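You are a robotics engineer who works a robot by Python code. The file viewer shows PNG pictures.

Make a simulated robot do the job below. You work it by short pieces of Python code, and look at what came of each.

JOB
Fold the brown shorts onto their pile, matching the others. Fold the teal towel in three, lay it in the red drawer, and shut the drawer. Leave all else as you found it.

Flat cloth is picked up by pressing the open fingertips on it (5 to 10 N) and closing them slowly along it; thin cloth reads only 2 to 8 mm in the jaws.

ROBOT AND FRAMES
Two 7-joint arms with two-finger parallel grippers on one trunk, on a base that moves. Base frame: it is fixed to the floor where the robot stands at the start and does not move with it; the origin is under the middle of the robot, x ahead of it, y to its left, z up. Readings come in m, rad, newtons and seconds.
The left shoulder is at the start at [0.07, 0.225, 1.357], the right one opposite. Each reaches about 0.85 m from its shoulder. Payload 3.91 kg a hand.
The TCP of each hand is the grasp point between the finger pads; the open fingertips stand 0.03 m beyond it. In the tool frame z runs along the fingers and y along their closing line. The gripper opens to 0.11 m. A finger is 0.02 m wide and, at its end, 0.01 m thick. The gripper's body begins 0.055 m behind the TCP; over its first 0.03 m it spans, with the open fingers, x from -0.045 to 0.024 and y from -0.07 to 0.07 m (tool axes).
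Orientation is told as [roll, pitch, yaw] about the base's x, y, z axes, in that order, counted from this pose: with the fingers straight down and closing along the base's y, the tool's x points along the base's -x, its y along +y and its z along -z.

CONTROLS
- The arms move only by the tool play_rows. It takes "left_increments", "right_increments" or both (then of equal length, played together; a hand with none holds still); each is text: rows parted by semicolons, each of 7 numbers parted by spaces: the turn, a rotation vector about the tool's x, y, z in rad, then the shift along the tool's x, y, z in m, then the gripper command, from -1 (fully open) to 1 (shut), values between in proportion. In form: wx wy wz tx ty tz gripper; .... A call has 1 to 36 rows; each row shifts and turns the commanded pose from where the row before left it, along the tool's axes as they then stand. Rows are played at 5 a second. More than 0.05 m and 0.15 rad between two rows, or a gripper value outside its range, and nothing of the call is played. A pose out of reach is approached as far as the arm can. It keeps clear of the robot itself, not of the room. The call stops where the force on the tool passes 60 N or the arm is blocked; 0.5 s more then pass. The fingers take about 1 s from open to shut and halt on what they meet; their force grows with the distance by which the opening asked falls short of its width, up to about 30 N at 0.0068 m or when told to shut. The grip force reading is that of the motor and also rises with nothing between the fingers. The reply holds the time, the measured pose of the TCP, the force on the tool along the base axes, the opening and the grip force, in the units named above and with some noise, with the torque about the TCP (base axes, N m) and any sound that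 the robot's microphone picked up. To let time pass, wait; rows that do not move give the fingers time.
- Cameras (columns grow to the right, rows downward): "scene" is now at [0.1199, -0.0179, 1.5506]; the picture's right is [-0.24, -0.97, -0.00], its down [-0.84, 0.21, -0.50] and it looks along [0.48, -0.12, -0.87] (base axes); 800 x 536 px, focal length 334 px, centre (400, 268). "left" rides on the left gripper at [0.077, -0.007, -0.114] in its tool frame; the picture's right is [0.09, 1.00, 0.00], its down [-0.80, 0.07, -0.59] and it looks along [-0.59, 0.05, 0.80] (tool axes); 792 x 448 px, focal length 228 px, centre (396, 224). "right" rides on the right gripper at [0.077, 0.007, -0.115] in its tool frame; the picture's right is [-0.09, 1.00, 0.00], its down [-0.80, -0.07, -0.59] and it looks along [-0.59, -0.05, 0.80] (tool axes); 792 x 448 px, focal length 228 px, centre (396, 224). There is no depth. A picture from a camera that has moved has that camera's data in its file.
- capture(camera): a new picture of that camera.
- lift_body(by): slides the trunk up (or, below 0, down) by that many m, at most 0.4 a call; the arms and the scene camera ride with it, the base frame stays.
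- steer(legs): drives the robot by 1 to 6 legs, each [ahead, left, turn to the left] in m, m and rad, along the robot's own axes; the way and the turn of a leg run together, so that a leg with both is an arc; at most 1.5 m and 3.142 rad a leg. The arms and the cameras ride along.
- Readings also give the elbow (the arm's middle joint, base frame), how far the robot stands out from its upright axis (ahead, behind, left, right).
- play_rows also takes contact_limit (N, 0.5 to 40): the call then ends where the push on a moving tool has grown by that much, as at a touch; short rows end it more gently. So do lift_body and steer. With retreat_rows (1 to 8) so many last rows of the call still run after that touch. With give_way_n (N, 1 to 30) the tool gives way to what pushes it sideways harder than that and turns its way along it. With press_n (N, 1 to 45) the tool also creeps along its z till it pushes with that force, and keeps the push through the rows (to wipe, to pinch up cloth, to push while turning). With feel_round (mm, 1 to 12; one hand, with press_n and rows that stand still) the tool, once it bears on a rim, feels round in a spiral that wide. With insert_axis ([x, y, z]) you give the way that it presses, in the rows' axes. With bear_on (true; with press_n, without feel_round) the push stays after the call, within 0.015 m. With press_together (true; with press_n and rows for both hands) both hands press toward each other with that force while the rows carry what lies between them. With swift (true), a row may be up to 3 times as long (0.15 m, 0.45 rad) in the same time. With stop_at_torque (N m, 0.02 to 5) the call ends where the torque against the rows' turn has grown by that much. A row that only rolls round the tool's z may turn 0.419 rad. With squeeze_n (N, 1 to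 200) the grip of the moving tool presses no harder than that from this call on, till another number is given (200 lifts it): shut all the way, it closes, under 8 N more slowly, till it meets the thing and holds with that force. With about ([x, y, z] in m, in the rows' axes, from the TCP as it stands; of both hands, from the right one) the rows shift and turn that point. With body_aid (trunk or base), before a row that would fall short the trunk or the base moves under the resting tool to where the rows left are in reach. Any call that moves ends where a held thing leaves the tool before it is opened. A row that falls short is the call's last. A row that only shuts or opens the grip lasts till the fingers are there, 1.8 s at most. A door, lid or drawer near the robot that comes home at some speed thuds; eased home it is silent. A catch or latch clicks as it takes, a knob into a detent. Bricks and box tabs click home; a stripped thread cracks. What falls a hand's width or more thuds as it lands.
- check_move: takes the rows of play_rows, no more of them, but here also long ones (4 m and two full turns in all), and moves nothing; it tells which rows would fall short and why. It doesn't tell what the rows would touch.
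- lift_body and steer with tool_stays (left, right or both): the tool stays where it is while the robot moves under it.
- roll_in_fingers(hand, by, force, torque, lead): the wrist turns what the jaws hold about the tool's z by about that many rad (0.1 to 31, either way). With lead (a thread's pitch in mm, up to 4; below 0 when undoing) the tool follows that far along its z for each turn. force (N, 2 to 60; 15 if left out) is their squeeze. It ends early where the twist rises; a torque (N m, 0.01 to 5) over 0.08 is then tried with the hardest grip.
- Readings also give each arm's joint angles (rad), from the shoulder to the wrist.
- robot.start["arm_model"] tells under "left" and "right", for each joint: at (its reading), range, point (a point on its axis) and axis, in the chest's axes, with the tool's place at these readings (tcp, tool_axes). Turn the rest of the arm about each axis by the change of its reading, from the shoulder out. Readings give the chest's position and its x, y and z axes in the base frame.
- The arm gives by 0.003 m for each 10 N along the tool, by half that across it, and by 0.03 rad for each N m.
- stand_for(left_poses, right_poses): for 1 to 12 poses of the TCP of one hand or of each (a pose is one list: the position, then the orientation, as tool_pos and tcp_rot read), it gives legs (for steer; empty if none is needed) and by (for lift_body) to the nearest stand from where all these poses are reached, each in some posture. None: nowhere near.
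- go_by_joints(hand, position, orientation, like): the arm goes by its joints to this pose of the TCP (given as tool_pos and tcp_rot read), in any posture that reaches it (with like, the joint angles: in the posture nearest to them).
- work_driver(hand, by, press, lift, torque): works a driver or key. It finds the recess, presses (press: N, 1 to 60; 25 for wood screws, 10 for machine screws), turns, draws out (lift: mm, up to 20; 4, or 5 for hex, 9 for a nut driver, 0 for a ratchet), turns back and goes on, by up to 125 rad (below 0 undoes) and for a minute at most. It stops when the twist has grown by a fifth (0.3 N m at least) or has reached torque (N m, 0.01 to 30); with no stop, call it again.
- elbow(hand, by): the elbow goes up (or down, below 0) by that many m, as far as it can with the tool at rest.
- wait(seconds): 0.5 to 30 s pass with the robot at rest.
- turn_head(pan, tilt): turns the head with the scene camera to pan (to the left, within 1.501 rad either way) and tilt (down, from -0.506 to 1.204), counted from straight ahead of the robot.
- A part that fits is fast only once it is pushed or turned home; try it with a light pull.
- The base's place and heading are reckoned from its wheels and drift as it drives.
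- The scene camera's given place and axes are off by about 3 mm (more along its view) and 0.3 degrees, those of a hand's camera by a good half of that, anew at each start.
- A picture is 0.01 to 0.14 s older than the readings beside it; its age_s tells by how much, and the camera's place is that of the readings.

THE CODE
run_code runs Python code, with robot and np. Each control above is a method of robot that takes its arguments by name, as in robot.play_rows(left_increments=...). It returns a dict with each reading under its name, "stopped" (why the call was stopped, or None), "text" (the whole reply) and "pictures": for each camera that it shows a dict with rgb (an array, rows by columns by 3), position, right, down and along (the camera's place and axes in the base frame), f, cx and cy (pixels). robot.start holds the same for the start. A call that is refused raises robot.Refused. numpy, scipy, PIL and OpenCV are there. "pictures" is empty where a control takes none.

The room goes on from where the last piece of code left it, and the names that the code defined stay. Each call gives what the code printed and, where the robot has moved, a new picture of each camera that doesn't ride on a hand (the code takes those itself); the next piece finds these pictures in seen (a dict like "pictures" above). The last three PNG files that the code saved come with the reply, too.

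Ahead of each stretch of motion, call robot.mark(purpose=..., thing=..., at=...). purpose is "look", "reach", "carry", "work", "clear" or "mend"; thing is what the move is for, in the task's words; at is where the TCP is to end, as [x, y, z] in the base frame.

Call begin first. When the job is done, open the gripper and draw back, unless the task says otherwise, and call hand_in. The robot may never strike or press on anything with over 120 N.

Request:
begin()

```text
The code runs in /workdir/runs/start0.
time: 0.0
left_tool_pos: [0.4284, 0.1138, 0.9161]
left_tcp_rot: [0.002, 0.002, 0.0]
left_ft_force: [0.0, 0.0, 0.0]
left_moment: [0.0, 0.0, 0.0]
left_grip_width: 0.1099
left_grasp_force: 0.1
left_joint angles: [-0.017, 0.003, -0.297, 1.785, -0.014, -1.768, 0.311]
left_elbow: [0.084, 0.22, 1.056]
right_tool_pos: [0.4383, -0.2633, 0.8363]
right_tcp_rot: [0.0, 0.002, 0.0]
right_ft_force: [0.0, 0.0, 0.0]
right_moment: [0.0, 0.0, 0.0]
right_grip_width: 0.1099
right_grasp_force: 0.0
right_joint angles: [0.654, 0.799, -1.084, 1.429, -1.22, -0.545, 1.946]
right_elbow: [0.213, -0.428, 1.186]
trunk travel left (down, up): [-0.852, 0.088]
robot x, y, heading: [0.0026, -0.0004, -0.003]
stands out: [0.51, 0.26, 0.28, 0.51]
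chest position: [0.0045, -0.0014, 1.3563]
chest axes: [[1.0, 0.0, -0.0033], [0.0, 1.0, 0.0011], [0.0033, -0.0011, 1.0]]
head pan, tilt: [-0.246, 1.045]
at 0 s; pictures: scene
```

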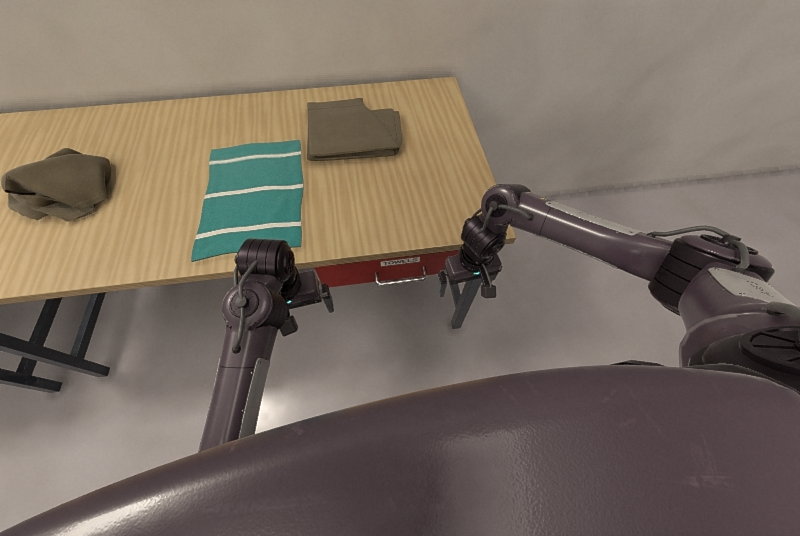

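```python
from PIL import Image
import json
print({k:v for k,v in robot.start.items() if k not in ('pictures','text')})
print(robot.start['pictures'].keys())
P={}
for c in ['scene','left','right']:
    r=robot.capture(camera=c)
    p=r['pictures'][c]; P[c]=p
    print(c,{k:v for k,v in p.items() if k!='rgb'})
    Image.fromarray(p['rgb']).resize((p['rgb'].shape[1]*2,p['rgb'].shape[0]*2),Image.LANCZOS).save(f'{c}.png')
print([m for m in dir(robot) if not m.startswith('_')])
```

```text
{'stopped': None, 'time': 0.0, 'left_tool_pos': [0.4284, 0.1138, 0.9161], 'left_tcp_rot': [0.002, 0.002, 0.0], 'left_ft_force': [0.0, 0.0, 0.0], 'left_moment': [0.0, 0.0, 0.0], 'left_grip_width': 0.1099, 'left_grasp_force': 0.1, 'left_joint angles': [-0.017, 0.003, -0.297, 1.785, -0.014, -1.768, 0.311], 'left_elbow': [0.084, 0.22, 1.056], 'right_tool_pos': [0.4383, -0.2633, 0.8363], 'right_tcp_rot': [0.0, 0.002, 0.0], 'right_ft_force': [0.0, 0.0, 0.0], 'right_moment': [0.0, 0.0, 0.0], 'right_grip_width': 0.1099, 'right_grasp_force': 0.0, 'right_joint angles': [0.654, 0.799, -1.084, 1.429, -1.22, -0.545, 1.946], 'right_elbow': [0.213, -0.428, 1.186], 'trunk travel left (down, up)': [-0.852, 0.088], 'robot x, y, heading': [0.0026, -0.0004, -0.003], 'stands out': [0.51, 0.26, 0.28, 0.51], 'chest position': [0.0045, -0.0014, 1.3563], 'chest axes': [[1.0, 0.0, -0.0033], [0.0, 1.0, 0.0011], [0.0033, -0.0011, 1.0]], 'head pan, tilt': [-0.246, 1.045], 'arm_model': {'left': {'at': [-0.01693, 0.00297, -0.29671, 1.78617, -0.01361, -1.76732, 0.31015], 'range': [[-1.15192, 2.96706], [-0.40143, 2.56563], [-2.56563, 2.56563], [0.03491, 2.51327], [-1.46608, 1.46608], [-2.00713, 2.00713], [-3.00197, 3.00197]], 'point': [[0.0655, 0.1564, 0.0002], [0.0655, 0.2264, 0.0002], [0.0643, 0.2266, -0.0898], [0.0806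, 0.2211, -0.3001], [0.3514, 0.1384, -0.2626], [0.4214, 0.116, -0.2475], [0.4217, 0.1159, -0.3025]], 'axis': [[0.0, -1.0, 0.0011], [0.9999, 0.0, -0.0136], [0.0136, -0.0019, 0.9999], [-0.2924, -0.9563, 0.0022], [-0.191, 0.0606, 0.9797], [-0.3052, -0.9523, -0.0006], [-0.0051, 0.0011, 1.0]], 'slides': [False, False, False, False, False, False, False], 'tcp': [0.4224, 0.1158, -0.4375], 'tool_axes': [[-1.0, 0.0, -0.0051], [0.0, 1.0, -0.0011], [0.0051, -0.0011, -1.0]]}, 'right': {'at': [0.65467, 0.79901, -1.0835, 1.42977, -1.22051, -0.54454, 1.94517], 'range': [[-1.15192, 2.96706], [-0.40143, 2.56563], [-2.56563, 2.56563], [0.03491, 2.51327], [-1.46608, 1.46608], [-2.00713, 2.00713], [-3.00197, 3.00197]], 'point': [[0.0655, -0.1536, 0.0006], [0.0655, -0.2236, 0.0006], [0.1039, -0.2881, -0.049], [0.2086, -0.4264, -0.169], [0.4458, -0.2972, -0.2621], [0.4319, -0.2612, -0.3264], [0.4321, -0.2613, -0.3814]], 'axis': [[0.0, -1.0, 0.0011], [-0.7912, -0.0006, -0.6115], [0.4265, -0.7172, -0.5511], [0.494, -0.3257, 0.8062], [0.3158, -0.7967, -0.5154], [0.9304, 0.3665, 0.0036], [0.0045, -0.0016, -1.0]], 'slides': [False, False, False, False, False, False, False], 'tcp': [0.4327, -0.2615, -0.5164], 'tool_axes': [[-1.0, -0.0008, -0.0045], [-0.0008, 1.0, -0.0016], [0.0045, -0.0016, -1.0]]}}}
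dict_keys(['scene', 'right', 'left'])
scene {'position': array([ 0.1199, -0.0179,  1.5506]), 'right': array([-2.432e-01, -9.700e-01, -2.000e-04]), 'down': array([-0.8405,  0.2109, -0.4991]), 'along': array([ 0.4842, -0.1212, -0.8665]), 'f': 333.7, 'cx': 400.0, 'cy': 268.0, 'age_s': 0.038}
left {'position': array([0.3509, 0.107 , 1.0303]), 'right': array([-0.0882,  0.9961,  0.0015]), 'down': array([0.8019, 0.0701, 0.5934]), 'along': array([ 0.591 ,  0.0536, -0.8049]), 'f': 227.6, 'cx': 396.0, 'cy': 224.0, 'age_s': 0.055}
right {'position': array([ 0.362 , -0.2551,  0.9514]), 'right': array([8.680e-02, 9.962e-01, 7.000e-04]), 'down': array([ 0.8024, -0.0704,  0.5927]), 'along': array([ 0.5905, -0.0509, -0.8055]), 'f': 227.6, 'cx': 396.0, 'cy': 224.0, 'age_s': 0.046}
['Refused', 'start']
at 0 s; pictures: scene.png, left.png, right.png
```

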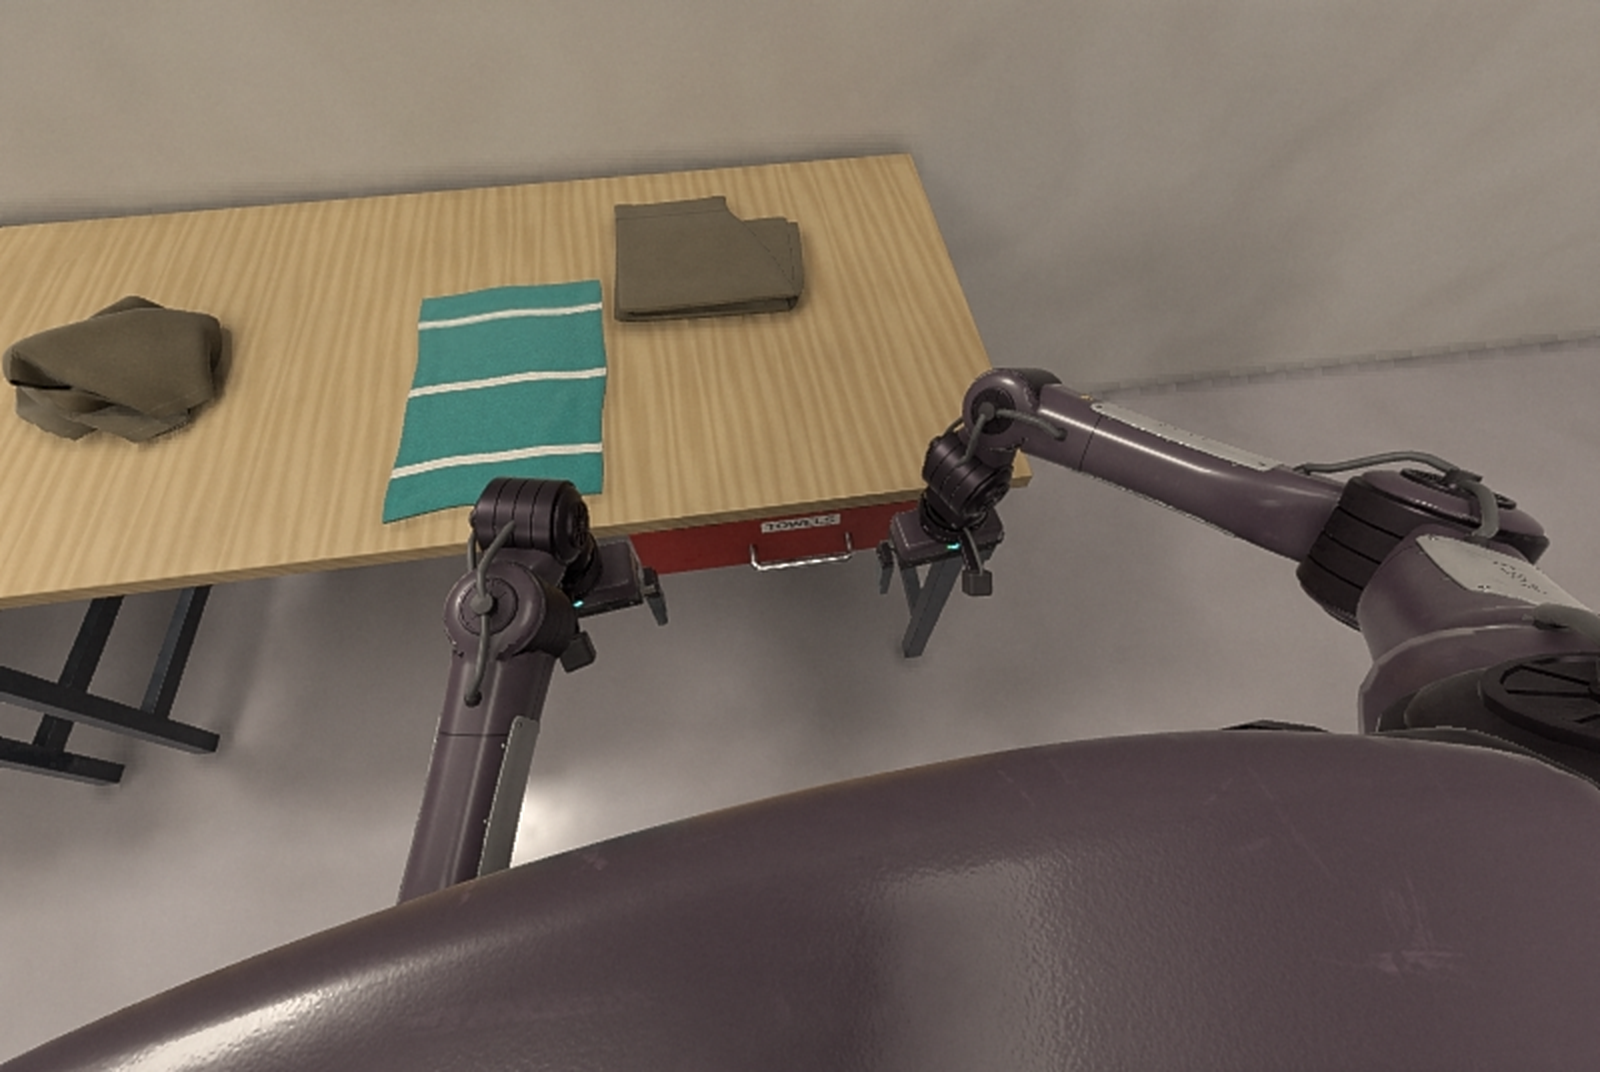

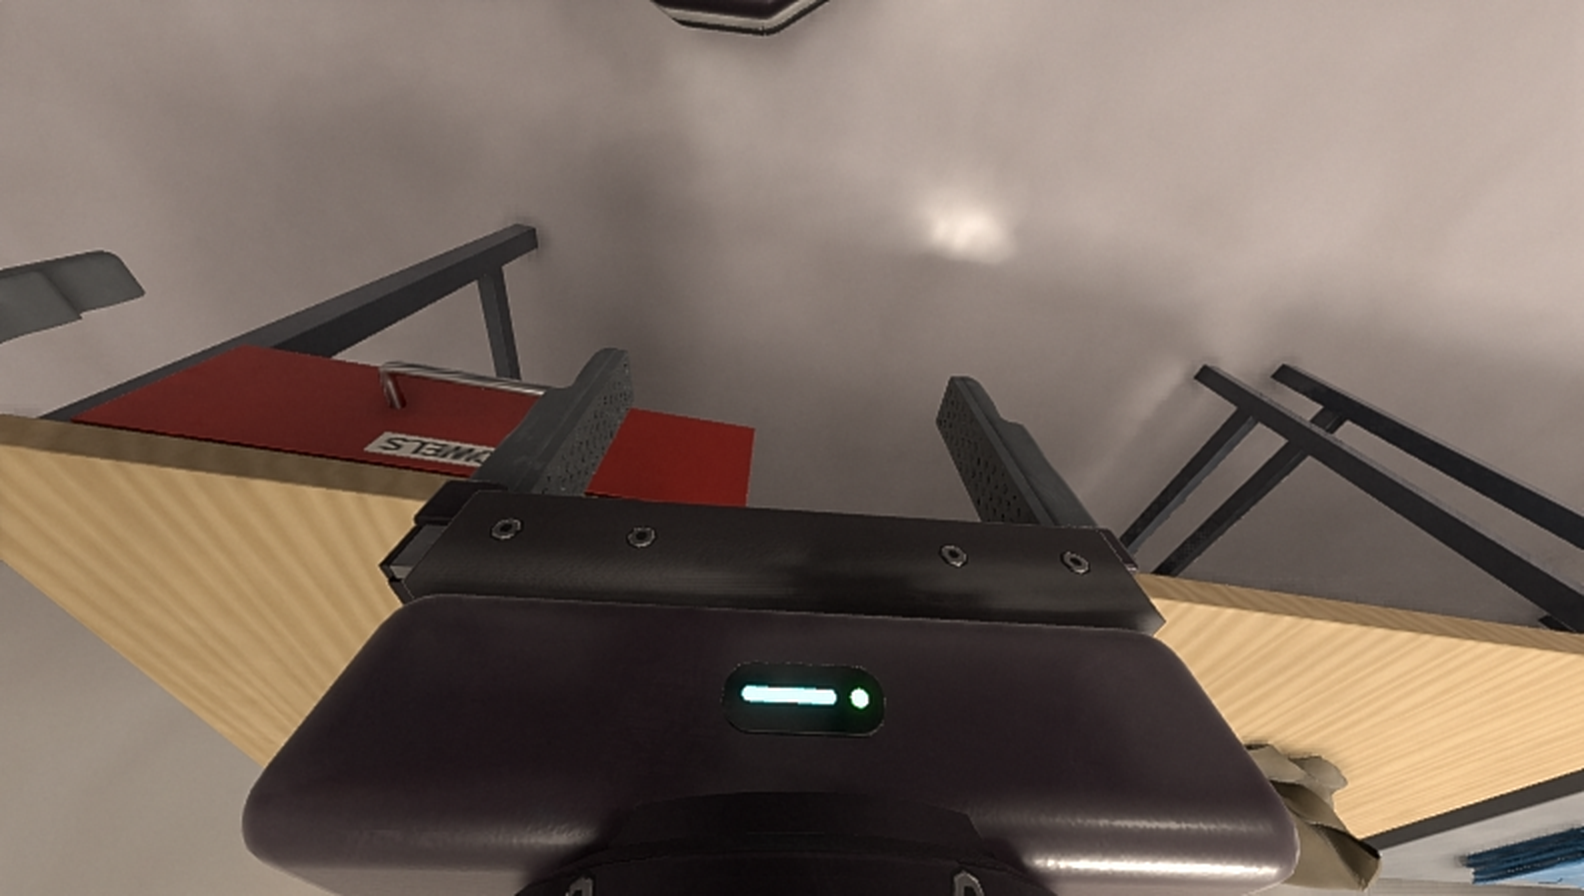

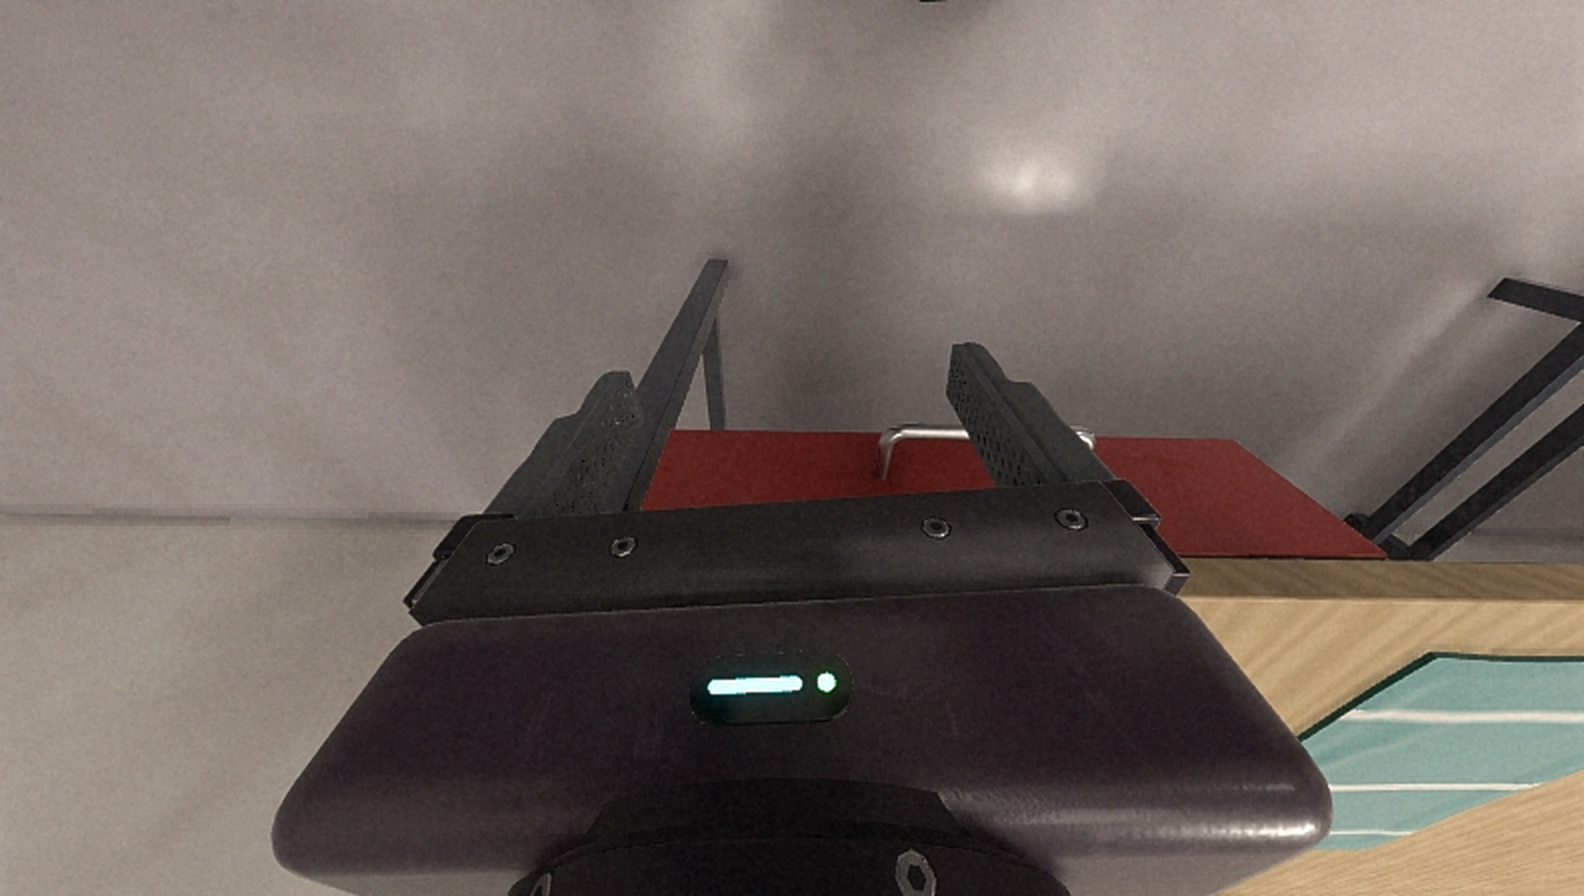

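```python
import cv2
def ray(p,u,v):
    d=np.array(p['along'])+np.array(p['right'])*(u-p['cx'])/p['f']+np.array(p['down'])*(v-p['cy'])/p['f']
    return np.array(p['position']),d/np.linalg.norm(d)
def tri(*obs):
    A=np.zeros((3,3));b=np.zeros(3);rs=[]
    for p,u,v in obs:
        o,d=ray(p,u,v);M=np.eye(3)-np.outer(d,d);A+=M;b+=M@o;rs.append((o,M))
    x=np.linalg.solve(A,b)
    return x.round(4),[round(float(np.linalg.norm(M@(x-o))),4) for o,M in rs]
def onz(p,u,v,z):
    o,d=ray(p,u,v);return o+d*(z-o[2])/d[2]
def proj(p,X):
    X=np.asarray(X,float)-np.array(p['position'])
    z=X@np.array(p['along'])
    return np.stack([p['cx']+p['f']*(X@np.array(p['right']))/z,p['cy']+p['f']*(X@np.array(p['down']))/z],-1)
def crop(p,box,s,name):
    im=Image.fromarray(p['rgb']).crop(box);im=im.resize((im.width*s,im.height*s),Image.BICUBIC);im.save(name)
print('towel corner',tri((P['scene'],301.5,246),(P['right'],715.5,327)))
print('handle R base',tri((P['scene'],424,267),(P['right'],441,239),(P['left'],198,203)))
print('drawer left bottom',tri((P['right'],617,220),(P['left'],377,214.5)))
print('leg foot',tri((P['scene'],456,328),(P['right'],358,130),(P['left'],263,113)))
crop(P['scene'],(290,85,420,175),10,'a.png')
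crop(P['scene'],(0,135,130,235),10,'b.png')
crop(P['scene'],(290,230,530,310),6,'c.png')
```

```text
towel corner (array([0.6693, 0.1189, 0.7994]), [0.0014, 0.0014])
handle R base (array([ 0.5804, -0.2078,  0.6988]), [0.0019, 0.0008, 0.0012])
drawer left bottom (array([0.6129, 0.092 , 0.6436]), [0.0011, 0.0011])
leg foot (array([ 0.5871, -0.4201,  0.0046]), [0.0069, 0.0065, 0.0007])
at 0 s; pictures: a.png, b.png, c.png
```

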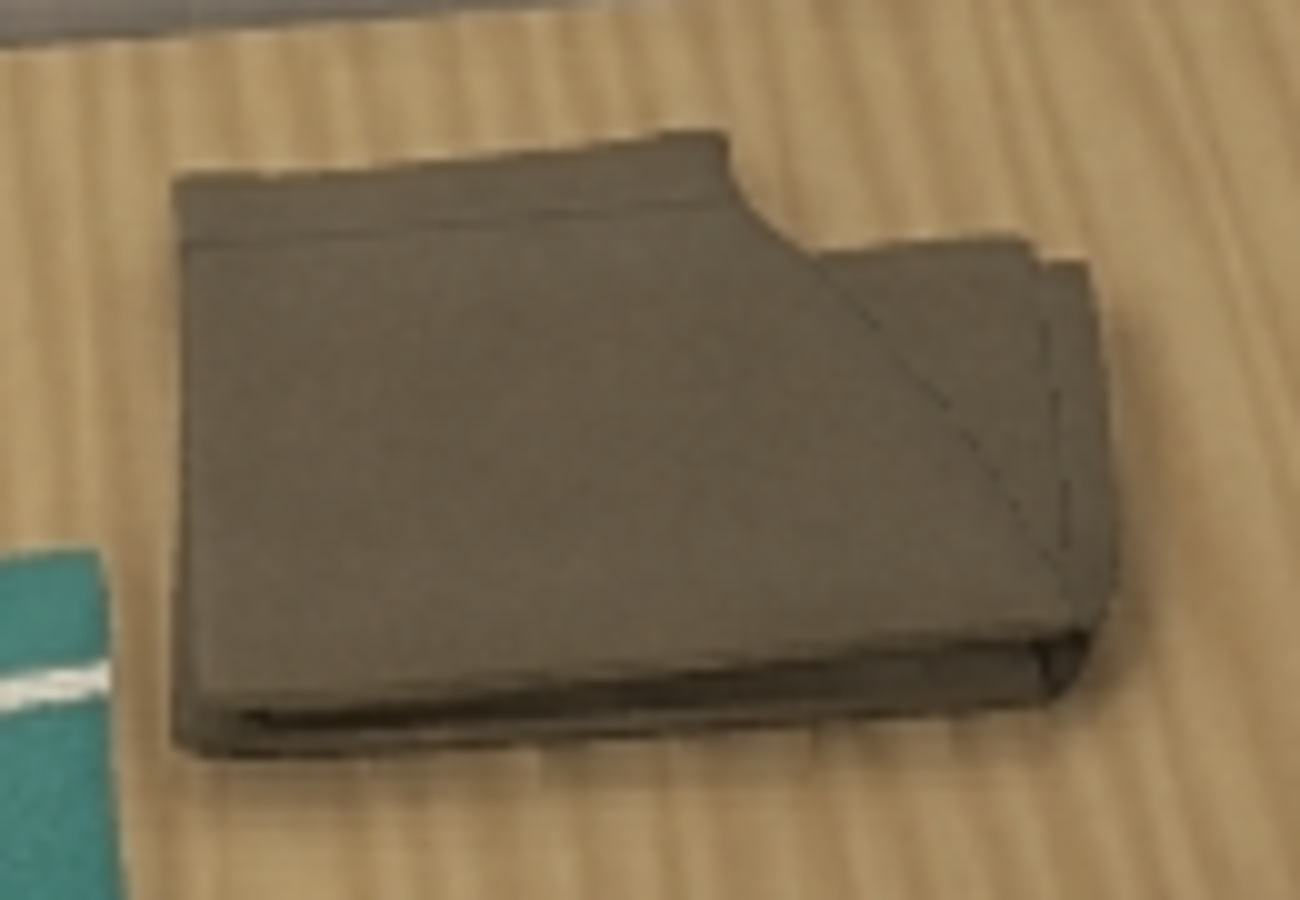

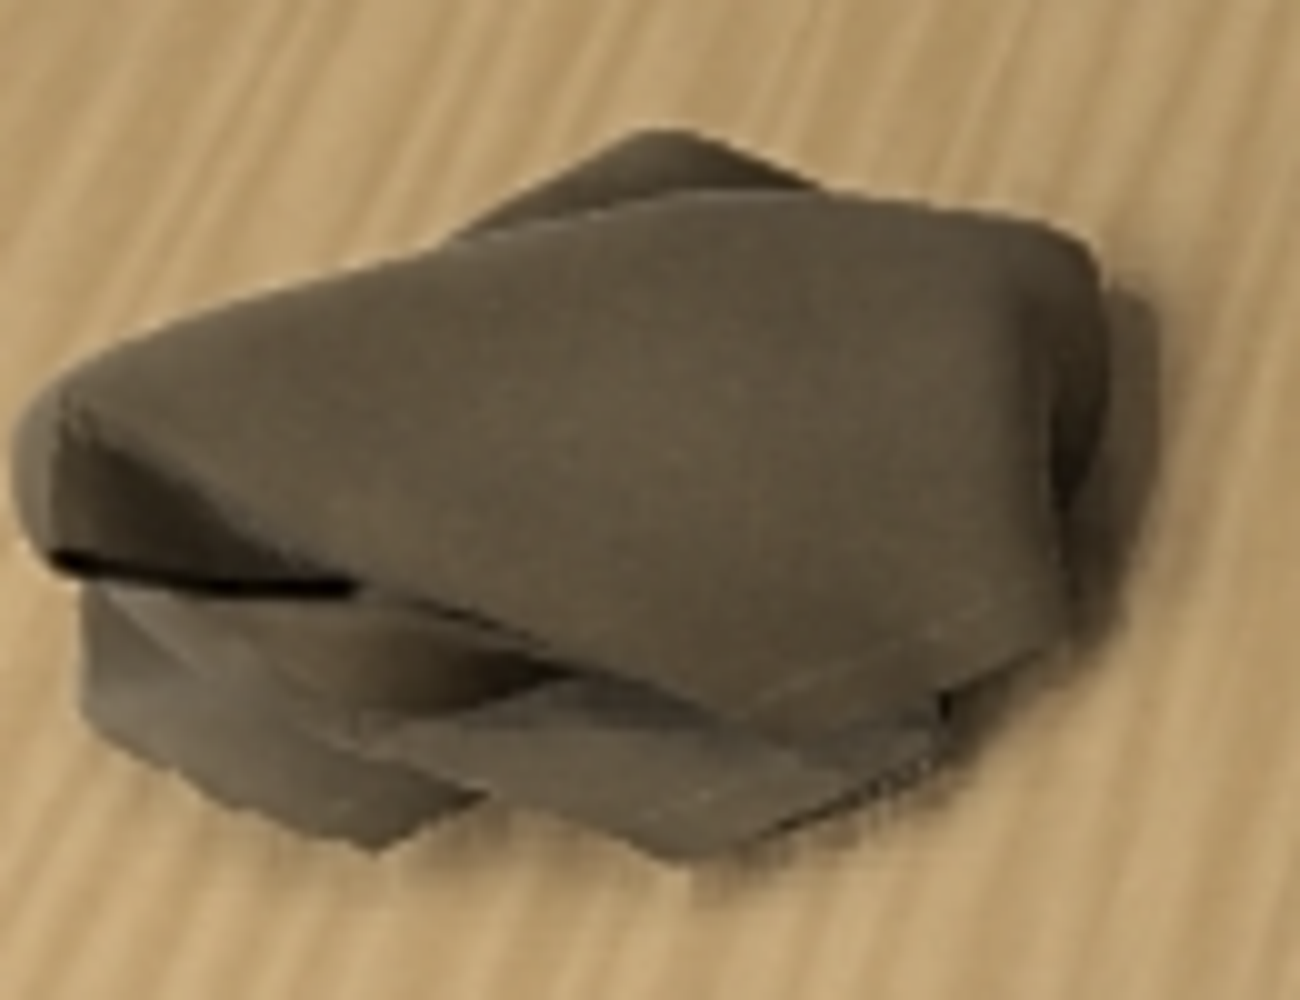

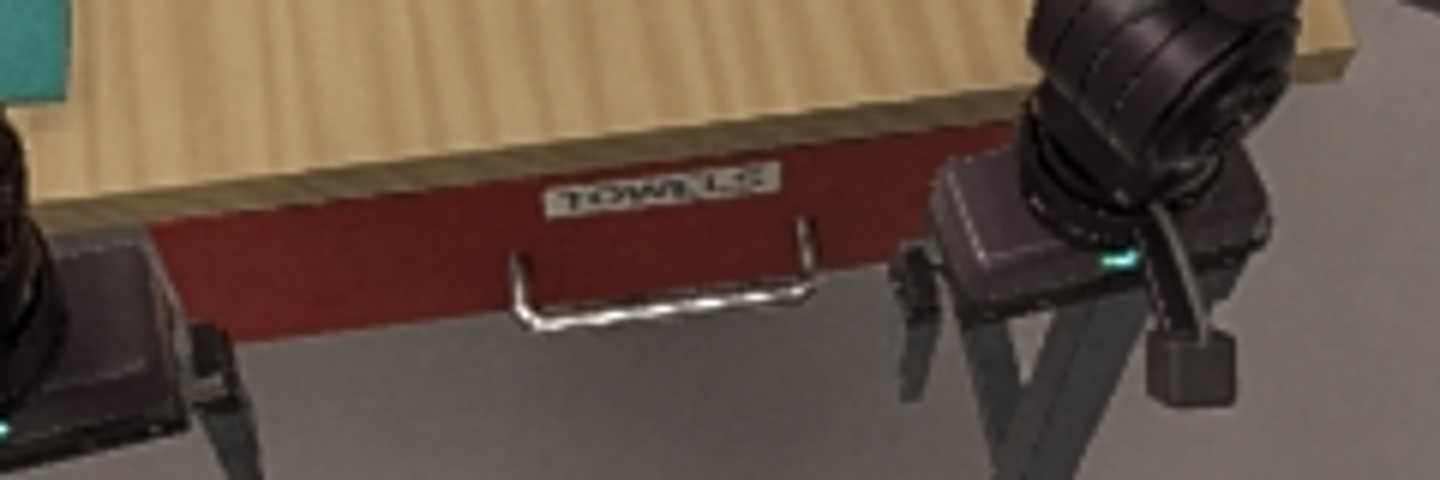

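```python
robot.mark(purpose='look',thing='brown shorts',at=[0.4284,0.1138,0.9161])
r=robot.turn_head(pan=0.55,tilt=0.8)
print(r['text'])
p=robot.capture(camera='scene')['pictures']['scene'];P['s2']=p
def topview(p,z,x0,x1,y0,y1,res=0.001,name='top.png',grid=0.1,T=None):
    # picture up = +x, left = +y
    xs=np.arange(x1,x0,-res);ys=np.arange(y1,y0,-res)
    X,Y=np.meshgrid(xs,ys,indexing='ij')
    W=np.stack([X,Y,np.full_like(X,z)],-1)
    if T is not None: W=T(W)
    uv=proj(p,W).astype(np.float32)
    im=cv2.remap(np.ascontiguousarray(p['rgb']),uv[...,0],uv[...,1],cv2.INTER_CUBIC)
    im=np.ascontiguousarray(im)
    if grid:
        for gx in np.arange(np.ceil(x0/grid)*grid,x1,grid):
            i=int(round((x1-gx)/res));cv2.putText(im,f'{gx:.2f}',(2,i+4),0,0.45,(255,0,0),1)
            for gy in np.arange(np.ceil(y0/grid)*grid,y1,grid):
                j=int(round((y1-gy)/res));cv2.drawMarker(im,(j,i),(255,0,0),cv2.MARKER_CROSS,7,1)
        for gy in np.arange(np.ceil(y0/grid)*grid,y1,grid):
            j=int(round((y1-gy)/res));cv2.putText(im,f'{gy:.2f}',(j-15,12),0,0.45,(255,0,0),1)
    if name: Image.fromarray(im).save(name)
    return im
topview(p,0.795,0.4,1.6,-0.6,1.6,0.0015,'top.png')
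topview(P['scene'],0.795,0.4,1.4,-0.6,0.6,0.001,'top0.png');
```

```text
time: 1.5
left_tool_pos: [0.4286, 0.1141, 0.9159]
left_tcp_rot: [0.002, 0.002, 0.0]
left_ft_force: [-0.2, 0.1, 0.1]
left_moment: [-0.03, -0.11, 0.04]
left_grip_width: 0.1099
left_grasp_force: 0.0
left_joint angles: [-0.016, 0.003, -0.297, 1.784, -0.014, -1.768, 0.311]
left_elbow: [0.084, 0.22, 1.056]
right_tool_pos: [0.4382, -0.2636, 0.8362]
right_tcp_rot: [0.002, 0.003, 0.0]
right_ft_force: [0.1, -0.3, -0.2]
right_moment: [0.05, 0.04, 0.02]
right_grip_width: 0.1099
right_grasp_force: 0.0
right_joint angles: [0.654, 0.799, -1.082, 1.429, -1.222, -0.543, 1.944]
right_elbow: [0.212, -0.428, 1.186]
trunk travel left (down, up): [-0.852, 0.088]
robot x, y, heading: [0.0026, -0.0004, -0.003]
stands out: [0.51, 0.26, 0.28, 0.51]
chest position: [0.0045, -0.0014, 1.3563]
chest axes: [[1.0, 0.0, -0.0033], [0.0, 1.0, 0.001], [0.0033, -0.001, 1.0]]
head pan, tilt: [0.55, 0.799]
at 2 s; pictures: scene, top.png, top0.png
```

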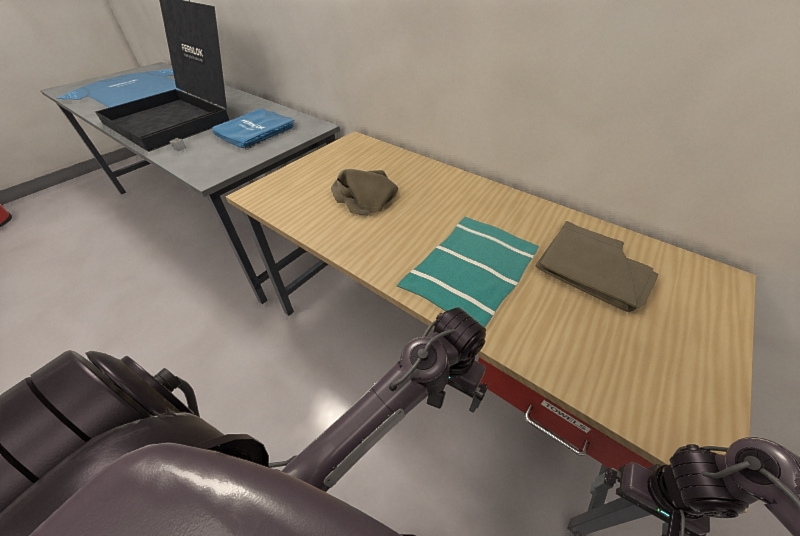

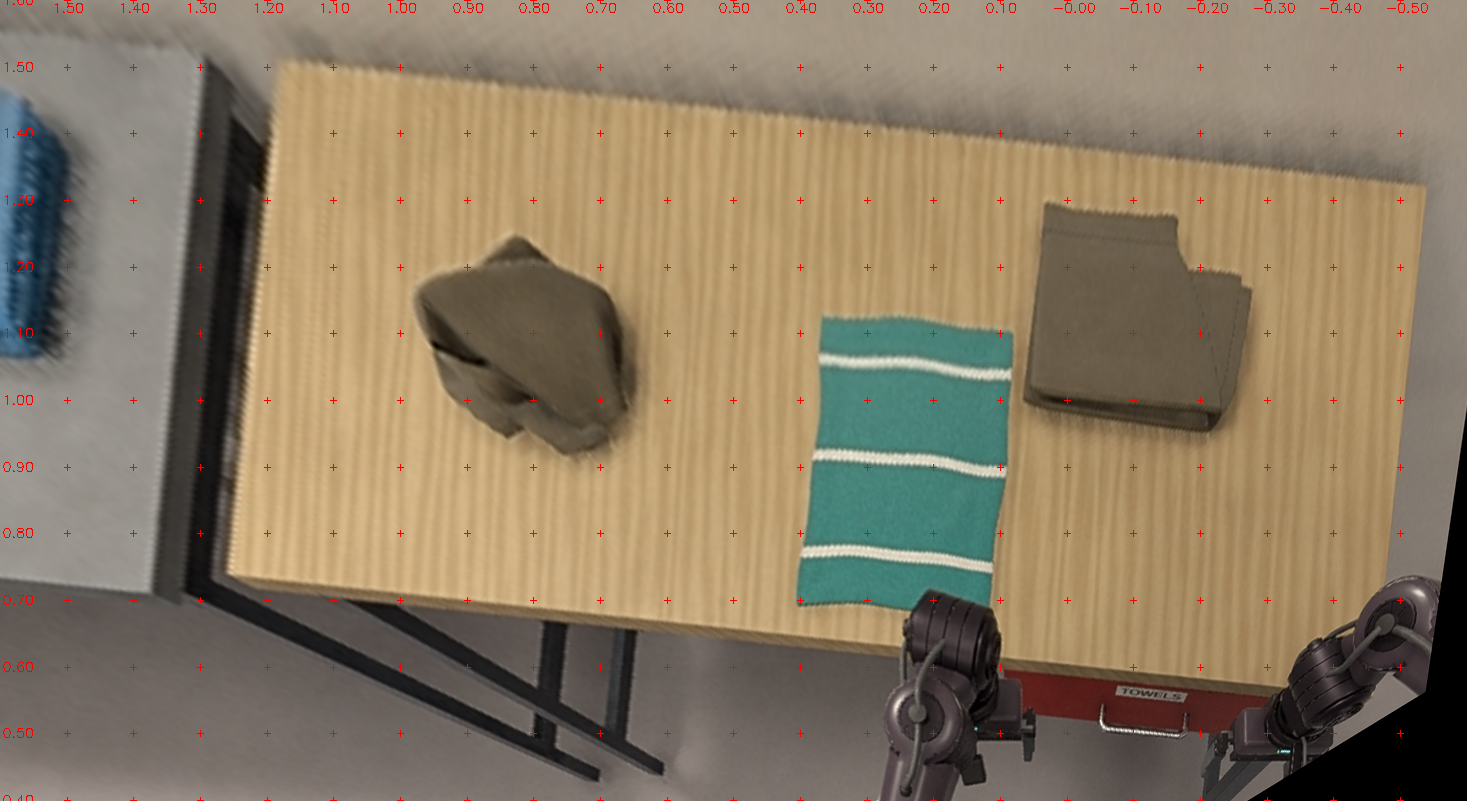

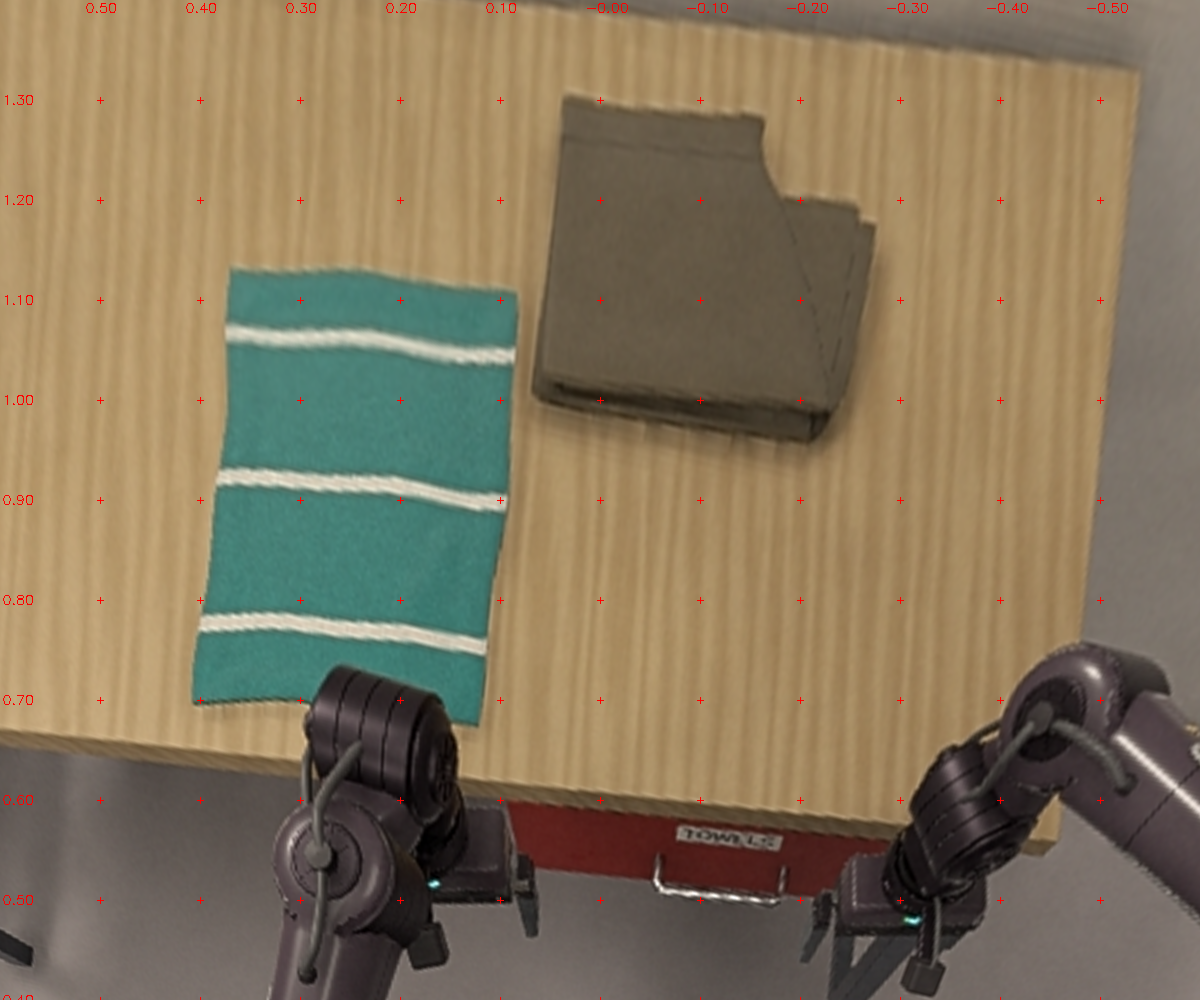

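```python
def avgcap(cam,n=6):
    ps=[robot.capture(camera=cam)['pictures'][cam] for _ in range(n)]
    p=dict(ps[-1]);p['rgbf']=np.mean([q['rgb'].astype(float) for q in ps],0);p['rgb']=p['rgbf'].round().astype(np.uint8)
    return p
def ecrop(p,box,s,name,lo=10,hi=150):
    a=p.get('rgbf',p['rgb'].astype(float))[box[1]:box[3],box[0]:box[2]]
    a=cv2.resize(a,None,fx=s,fy=s,interpolation=cv2.INTER_CUBIC)
    a=np.clip((a-lo)/(hi-lo)*255,0,255).astype(np.uint8)
    Image.fromarray(a).save(name)
p=avgcap('scene',10);P['s2']=p
ecrop(p,(525,210,675,325),9,'a.png',20,140)
ecrop(p,(320,160,410,225),13,'b.png',20,140)
print(robot.capture(camera='scene')['time'])
```

```text
Traceback (most recent call last):
  File "code4", line 14, in <module>
    print(robot.capture(camera='scene')['time'])
          ~~~~~~~~~~~~~~~~~~~~~~~~~~~~~^^^^^^^^
KeyError: 'time'
at 2 s; pictures: a.png, b.png
```

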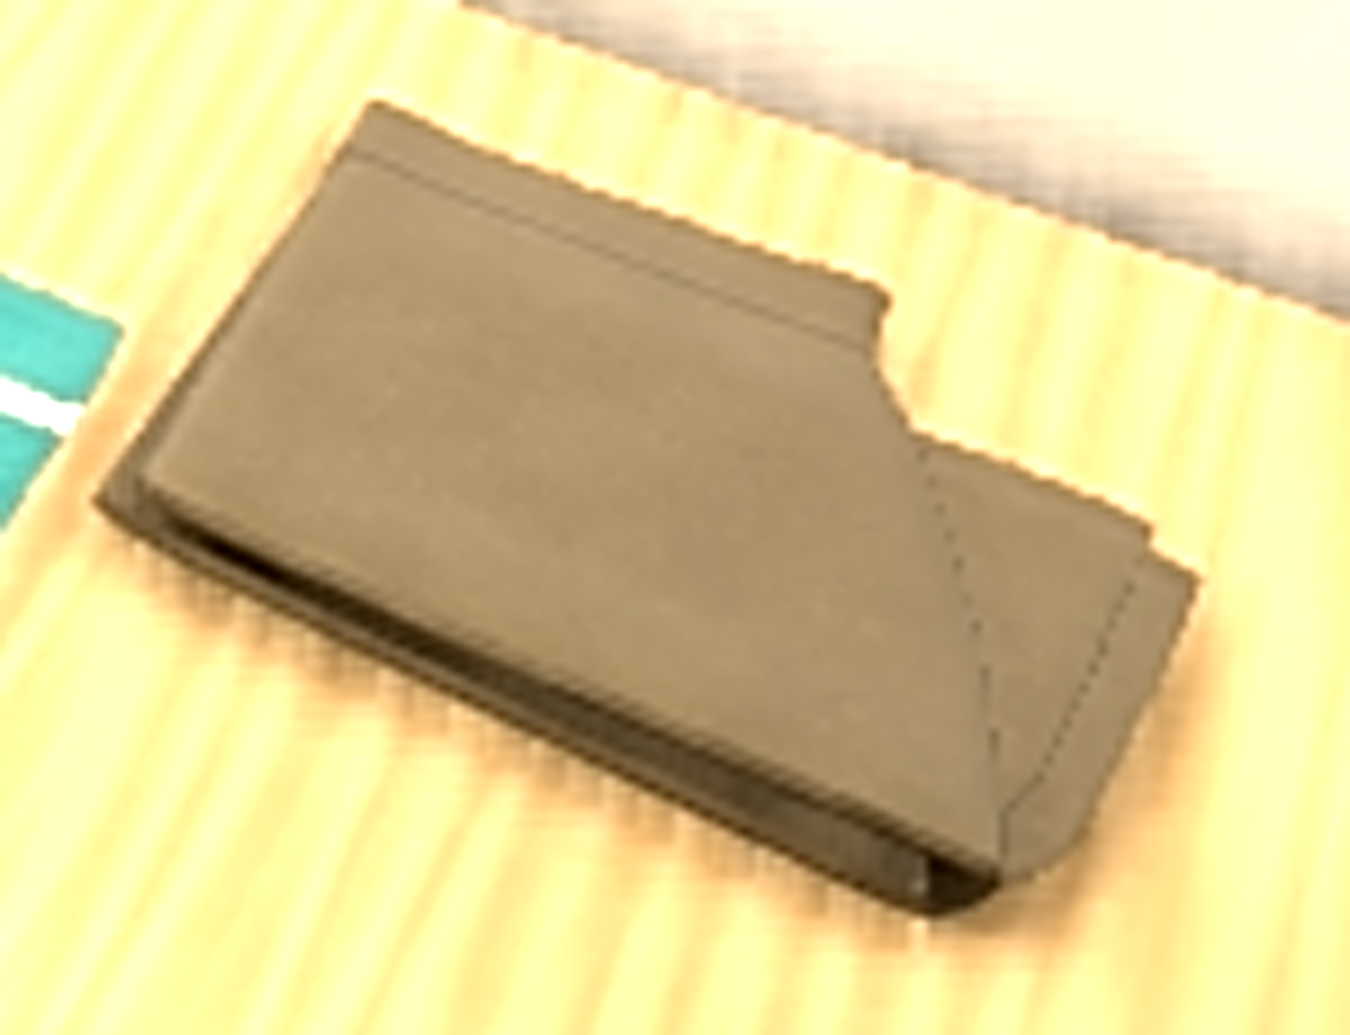

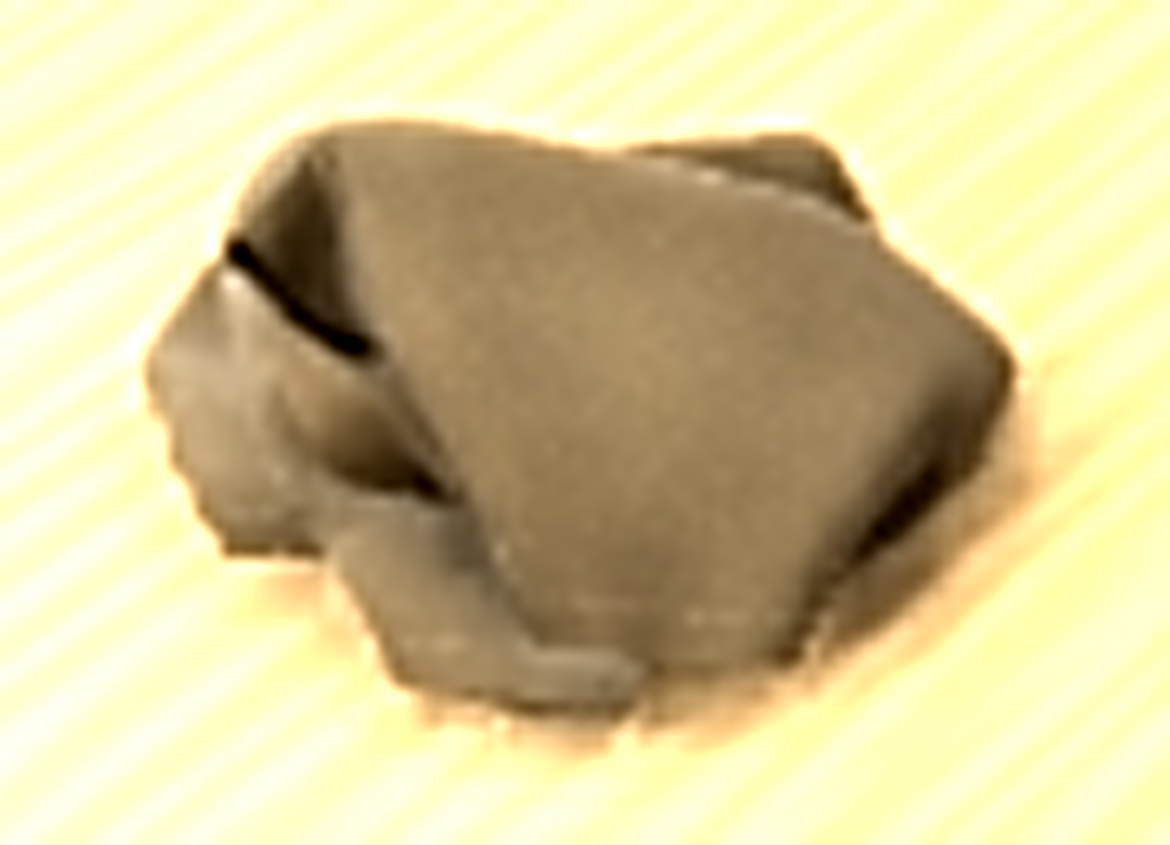

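```python
from scipy.spatial.transform import Rotation as Ro, Slerp
from scipy.interpolate import PchipInterpolator
from scipy.optimize import least_squares
R0=np.diag([-1.,1,-1])
def rpy2R(r): return Ro.from_euler('xyz',r).as_matrix()@R0
def R2rpy(R): return Ro.from_matrix(R@R0).as_euler('xyz')
S={}
G={'left':-1.,'right':-1.}
def upd(r,show=True):
    S.update({k:v for k,v in r.items() if k not in('pictures',)})
    if show:
        print('t',r.get('time'),'stopped',r.get('stopped'))
        for h in('left','right'):
            print(' ',h,r[h+'_tool_pos'],r[h+'_tcp_rot'],'F',r[h+'_ft_force'],'w',r[h+'_grip_width'],'gf',r[h+'_grasp_force'],'q',r[h+'_joint angles'],'elb',r[h+'_elbow'])
        known=('time','left_','right_','trunk','robot x','stands','chest','head')
        ex=[l for l in r['text'].split('\n') if not l.startswith(known)]
        if ex: print(' ',ex)
    return r
upd(r,False)
def pose(h): return np.array(S[h+'_tool_pos'],float),rpy2R(S[h+'_tcp_rot'])
AM=robot.start['arm_model']
def fk(h,q,full=False):
    m=AM[h];R=np.eye(3);t=np.zeros(3);pts=[]
    for i in range(7):
        a=np.array(m['axis'][i]);c=np.array(m['point'][i]);pts.append(R@c+t)
        Ri=Ro.from_rotvec(a/np.linalg.norm(a)*(q[i]-m['at'][i])).as_matrix()
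        t=R@(c-Ri@c)+t;R=R@Ri
    p=R@np.array(m['tcp'])+t;Rt=R@np.array(m['tool_axes']).T
    return (p,Rt,pts) if full else (p,Rt)
def chest(): return np.array(S['chest position']),np.array(S['chest axes']).T
def ik(h,p,R,q0=None,ch=None,w=0.003):
    c,C=ch if ch is not None else chest()
    pc=C.T@(np.array(p)-c);Rc=C.T@R
    rg=np.array(AM[h]['range']);lo=rg[:,0]+0.03;hi=rg[:,1]-0.03
    q0=np.clip(np.array(S[h+'_joint angles'] if q0 is None else q0),lo+1e-4,hi-1e-4)
    def f(q):
        a,B=fk(h,q);return np.r_[a-pc,0.3*Ro.from_matrix(B@Rc.T).as_rotvec(),w*(q-q0)]
    s=least_squares(f,q0,bounds=(lo,hi),max_nfev=60)
    e=f(s.x);return s.x,np.linalg.norm(e[:3]),np.linalg.norm(e[3:6])/0.3
for h in('left','right'):
    a,B=fk(h,S[h+'_joint angles']);c,C=chest();print(C@a+c,R2rpy(C@B))
def torows(h,poses,start=None):
    p,R=start if start is not None else pose(h);out=[]
    for (pn,Rn,g) in poses:
        w=Ro.from_matrix(R.T@Rn).as_rotvec();t=R.T@(pn-p)
        out.append(' '.join(f'{x:.5f}' for x in [*w,*t])+f' {np.clip(g,-1,1):.3f}');p,R=np.array(pn),Rn
    return out
def curve(h,wps,start=None):
    # smooth path through waypoints (pos,R,grip); gives a function of s in 0..1 and its length in rows
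    p,R=start if start is not None else pose(h)
    Ps=[p]+[np.array(w[0],float) for w in wps];Rs=[R]+[w[1] for w in wps];gs=[G[h]]+[w[2] for w in wps]
    d=[max(np.linalg.norm(Ps[i+1]-Ps[i]),Ro.from_matrix(Rs[i].T@Rs[i+1]).magnitude()/3,1e-3) for i in range(len(wps))]
    return Ps,Rs,gs,np.array(d)
def plan(paths,step=0.04,n=None,ease=True,starts=None):
    cs={h:curve(h,w,None if not starts else starts[h]) for h,w in paths.items()}
    same=len({len(w) for w in paths.values()})==1
    D=np.max([c[3] for c in cs.values()],0) if same else None
    L=D.sum() if same else max(c[3].sum() for c in cs.values())
    N=n or max(2,int(np.ceil(L/step))+(2 if ease else 0))
    while True:
        v=np.ones(N)
        if ease and N>3: v[0]=v[-1]=0.35;v[1]=min(v[1],0.75);v[-2]=min(v[-2],0.75)
        s=np.cumsum(v)/v.sum();s[-1]=1;out={};ok=True
        for h,(Ps,Rs,gs,d) in cs.items():
            dd=D if same else d
            k=np.r_[0,np.cumsum(dd)]/dd.sum();k[-1]=1
            pp=PchipInterpolator(k,np.array(Ps))(s);RR=Slerp(k,Ro.from_matrix(Rs))(np.clip(s,0,1)).as_matrix();gg=np.interp(s,k,gs)
            out[h]=list(zip(pp,RR,gg))
            a=np.vstack([Ps[0],pp]);B=[Rs[0]]+list(RR)
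            if np.linalg.norm(np.diff(a,axis=0),axis=1).max()>0.049 or max(Ro.from_matrix(B[i].T@B[i+1]).magnitude() for i in range(N))>0.147: ok=False
        if ok: return out
        N+=1
def args(pl,a=0,b=None): return {h+'_increments':';'.join(torows(h,v)[a:b]) for h,v in pl.items()}
def check(pl):
    r=robot.check_move(**args(pl,0,36));print('CHECK',len(next(iter(pl.values()))),'rows:',r['text']);return r
def play(pl,show=True,**kw):
    N=len(next(iter(pl.values())));rows={h:torows(h,v) for h,v in pl.items()}
    nch=int(np.ceil(N/36));sz=int(np.ceil(N/nch))
    for i in range(0,N,sz):
        r=robot.play_rows(**{h+'_increments':';'.join(v[i:i+sz]) for h,v in rows.items()},**kw)
        upd(r,show and (i+sz>=N or bool(r['stopped'])))
        for h in pl: G[h]=float(pl[h][min(i+sz,N)-1][2])
        if r['stopped']: break
    return r
def gw(w): return 1-2*w/0.11
pl=plan({'left':[([0.45,0.24,1.06],rpy2R([0,-0.5,-0.35]),-1)],'right':[([0.45,-0.24,1.06],rpy2R([0,-0.5,0.35]),-1)]})
check(pl)
c,C=chest()
for dz in(0,-0.1,-0.2,-0.3):
    for pit in(0,-0.3,-0.6):
        best=None
        for x in np.arange(0.5,0.95,0.02):
            q,e,er=ik('left',[x,0.15,0.826],rpy2R([0,pit,0]),q0=[0.8,0.3,-0.3,0.8,0,-1,0.3],ch=(c+[0,0,dz],C))
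            if e<0.002 and er<0.01: best=(round(x,2),q.round(2))
        print(dz,pit,best)
```

```text
[0.4254161  0.11485742 0.91707449] [ 8.40164770e-04 -3.00955878e-05  1.71748456e-04]
[ 0.43525293 -0.26247893  0.83821502] [0.0006304  0.00039576 0.00129832]
CHECK 8 rows: left hand would fall short: row 4, 5, 6, 7, 8 (row 4: the arm would meet the robot's body; short by 0.03 m and 0.087 rad; another posture of the arm reaches the last pose; with body_aid the robot looks for a place from which the rows are in reach)
0 0 (np.float64(0.62), array([ 0.77, -0.07, -0.13,  0.46, -0.13, -1.23,  0.27]))
0 -0.3 (np.float64(0.68), array([ 0.85, -0.07, -0.21,  0.29, -0.07, -0.85,  0.27]))
0 -0.6 (np.float64(0.72), array([ 0.89, -0.09, -0.3 ,  0.15, -0.  , -0.45,  0.32]))
-0.1 0 (np.float64(0.68), array([ 1.06, -0.1 , -0.08,  0.25, -0.07, -1.31,  0.19]))
-0.1 -0.3 (np.float64(0.72), array([ 0.9 , -0.06, -0.18,  0.51, -0.12, -1.11,  0.28]))
-0.1 -0.6 (np.float64(0.76), array([ 0.86, -0.03, -0.29,  0.52, -0.06, -0.78,  0.33]))
-0.2 0 (np.float64(0.7), array([ 1.08, -0.1 , -0.05,  0.49, -0.09, -1.58,  0.2 ]))
-0.2 -0.3 (np.float64(0.76), array([ 1.13, -0.08, -0.12,  0.38, -0.1 , -1.22,  0.24]))
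-0.2 -0.6 (np.float64(0.8), array([ 1.05, -0.05, -0.23,  0.48, -0.09, -0.92,  0.3 ]))
-0.3 0 (np.float64(0.72), array([ 1.3 , -0.11, -0.02,  0.38, -0.06, -1.68,  0.17]))
-0.3 -0.3 (np.float64(0.78), array([ 1.36, -0.1 , -0.07,  0.26, -0.07, -1.31,  0.19]))
-0.3 -0.6 (np.float64(0.82), array([ 1.21, -0.06, -0.17,  0.47, -0.1 , -1.07,  0.27]))
at 2 s; pictures: scene
```

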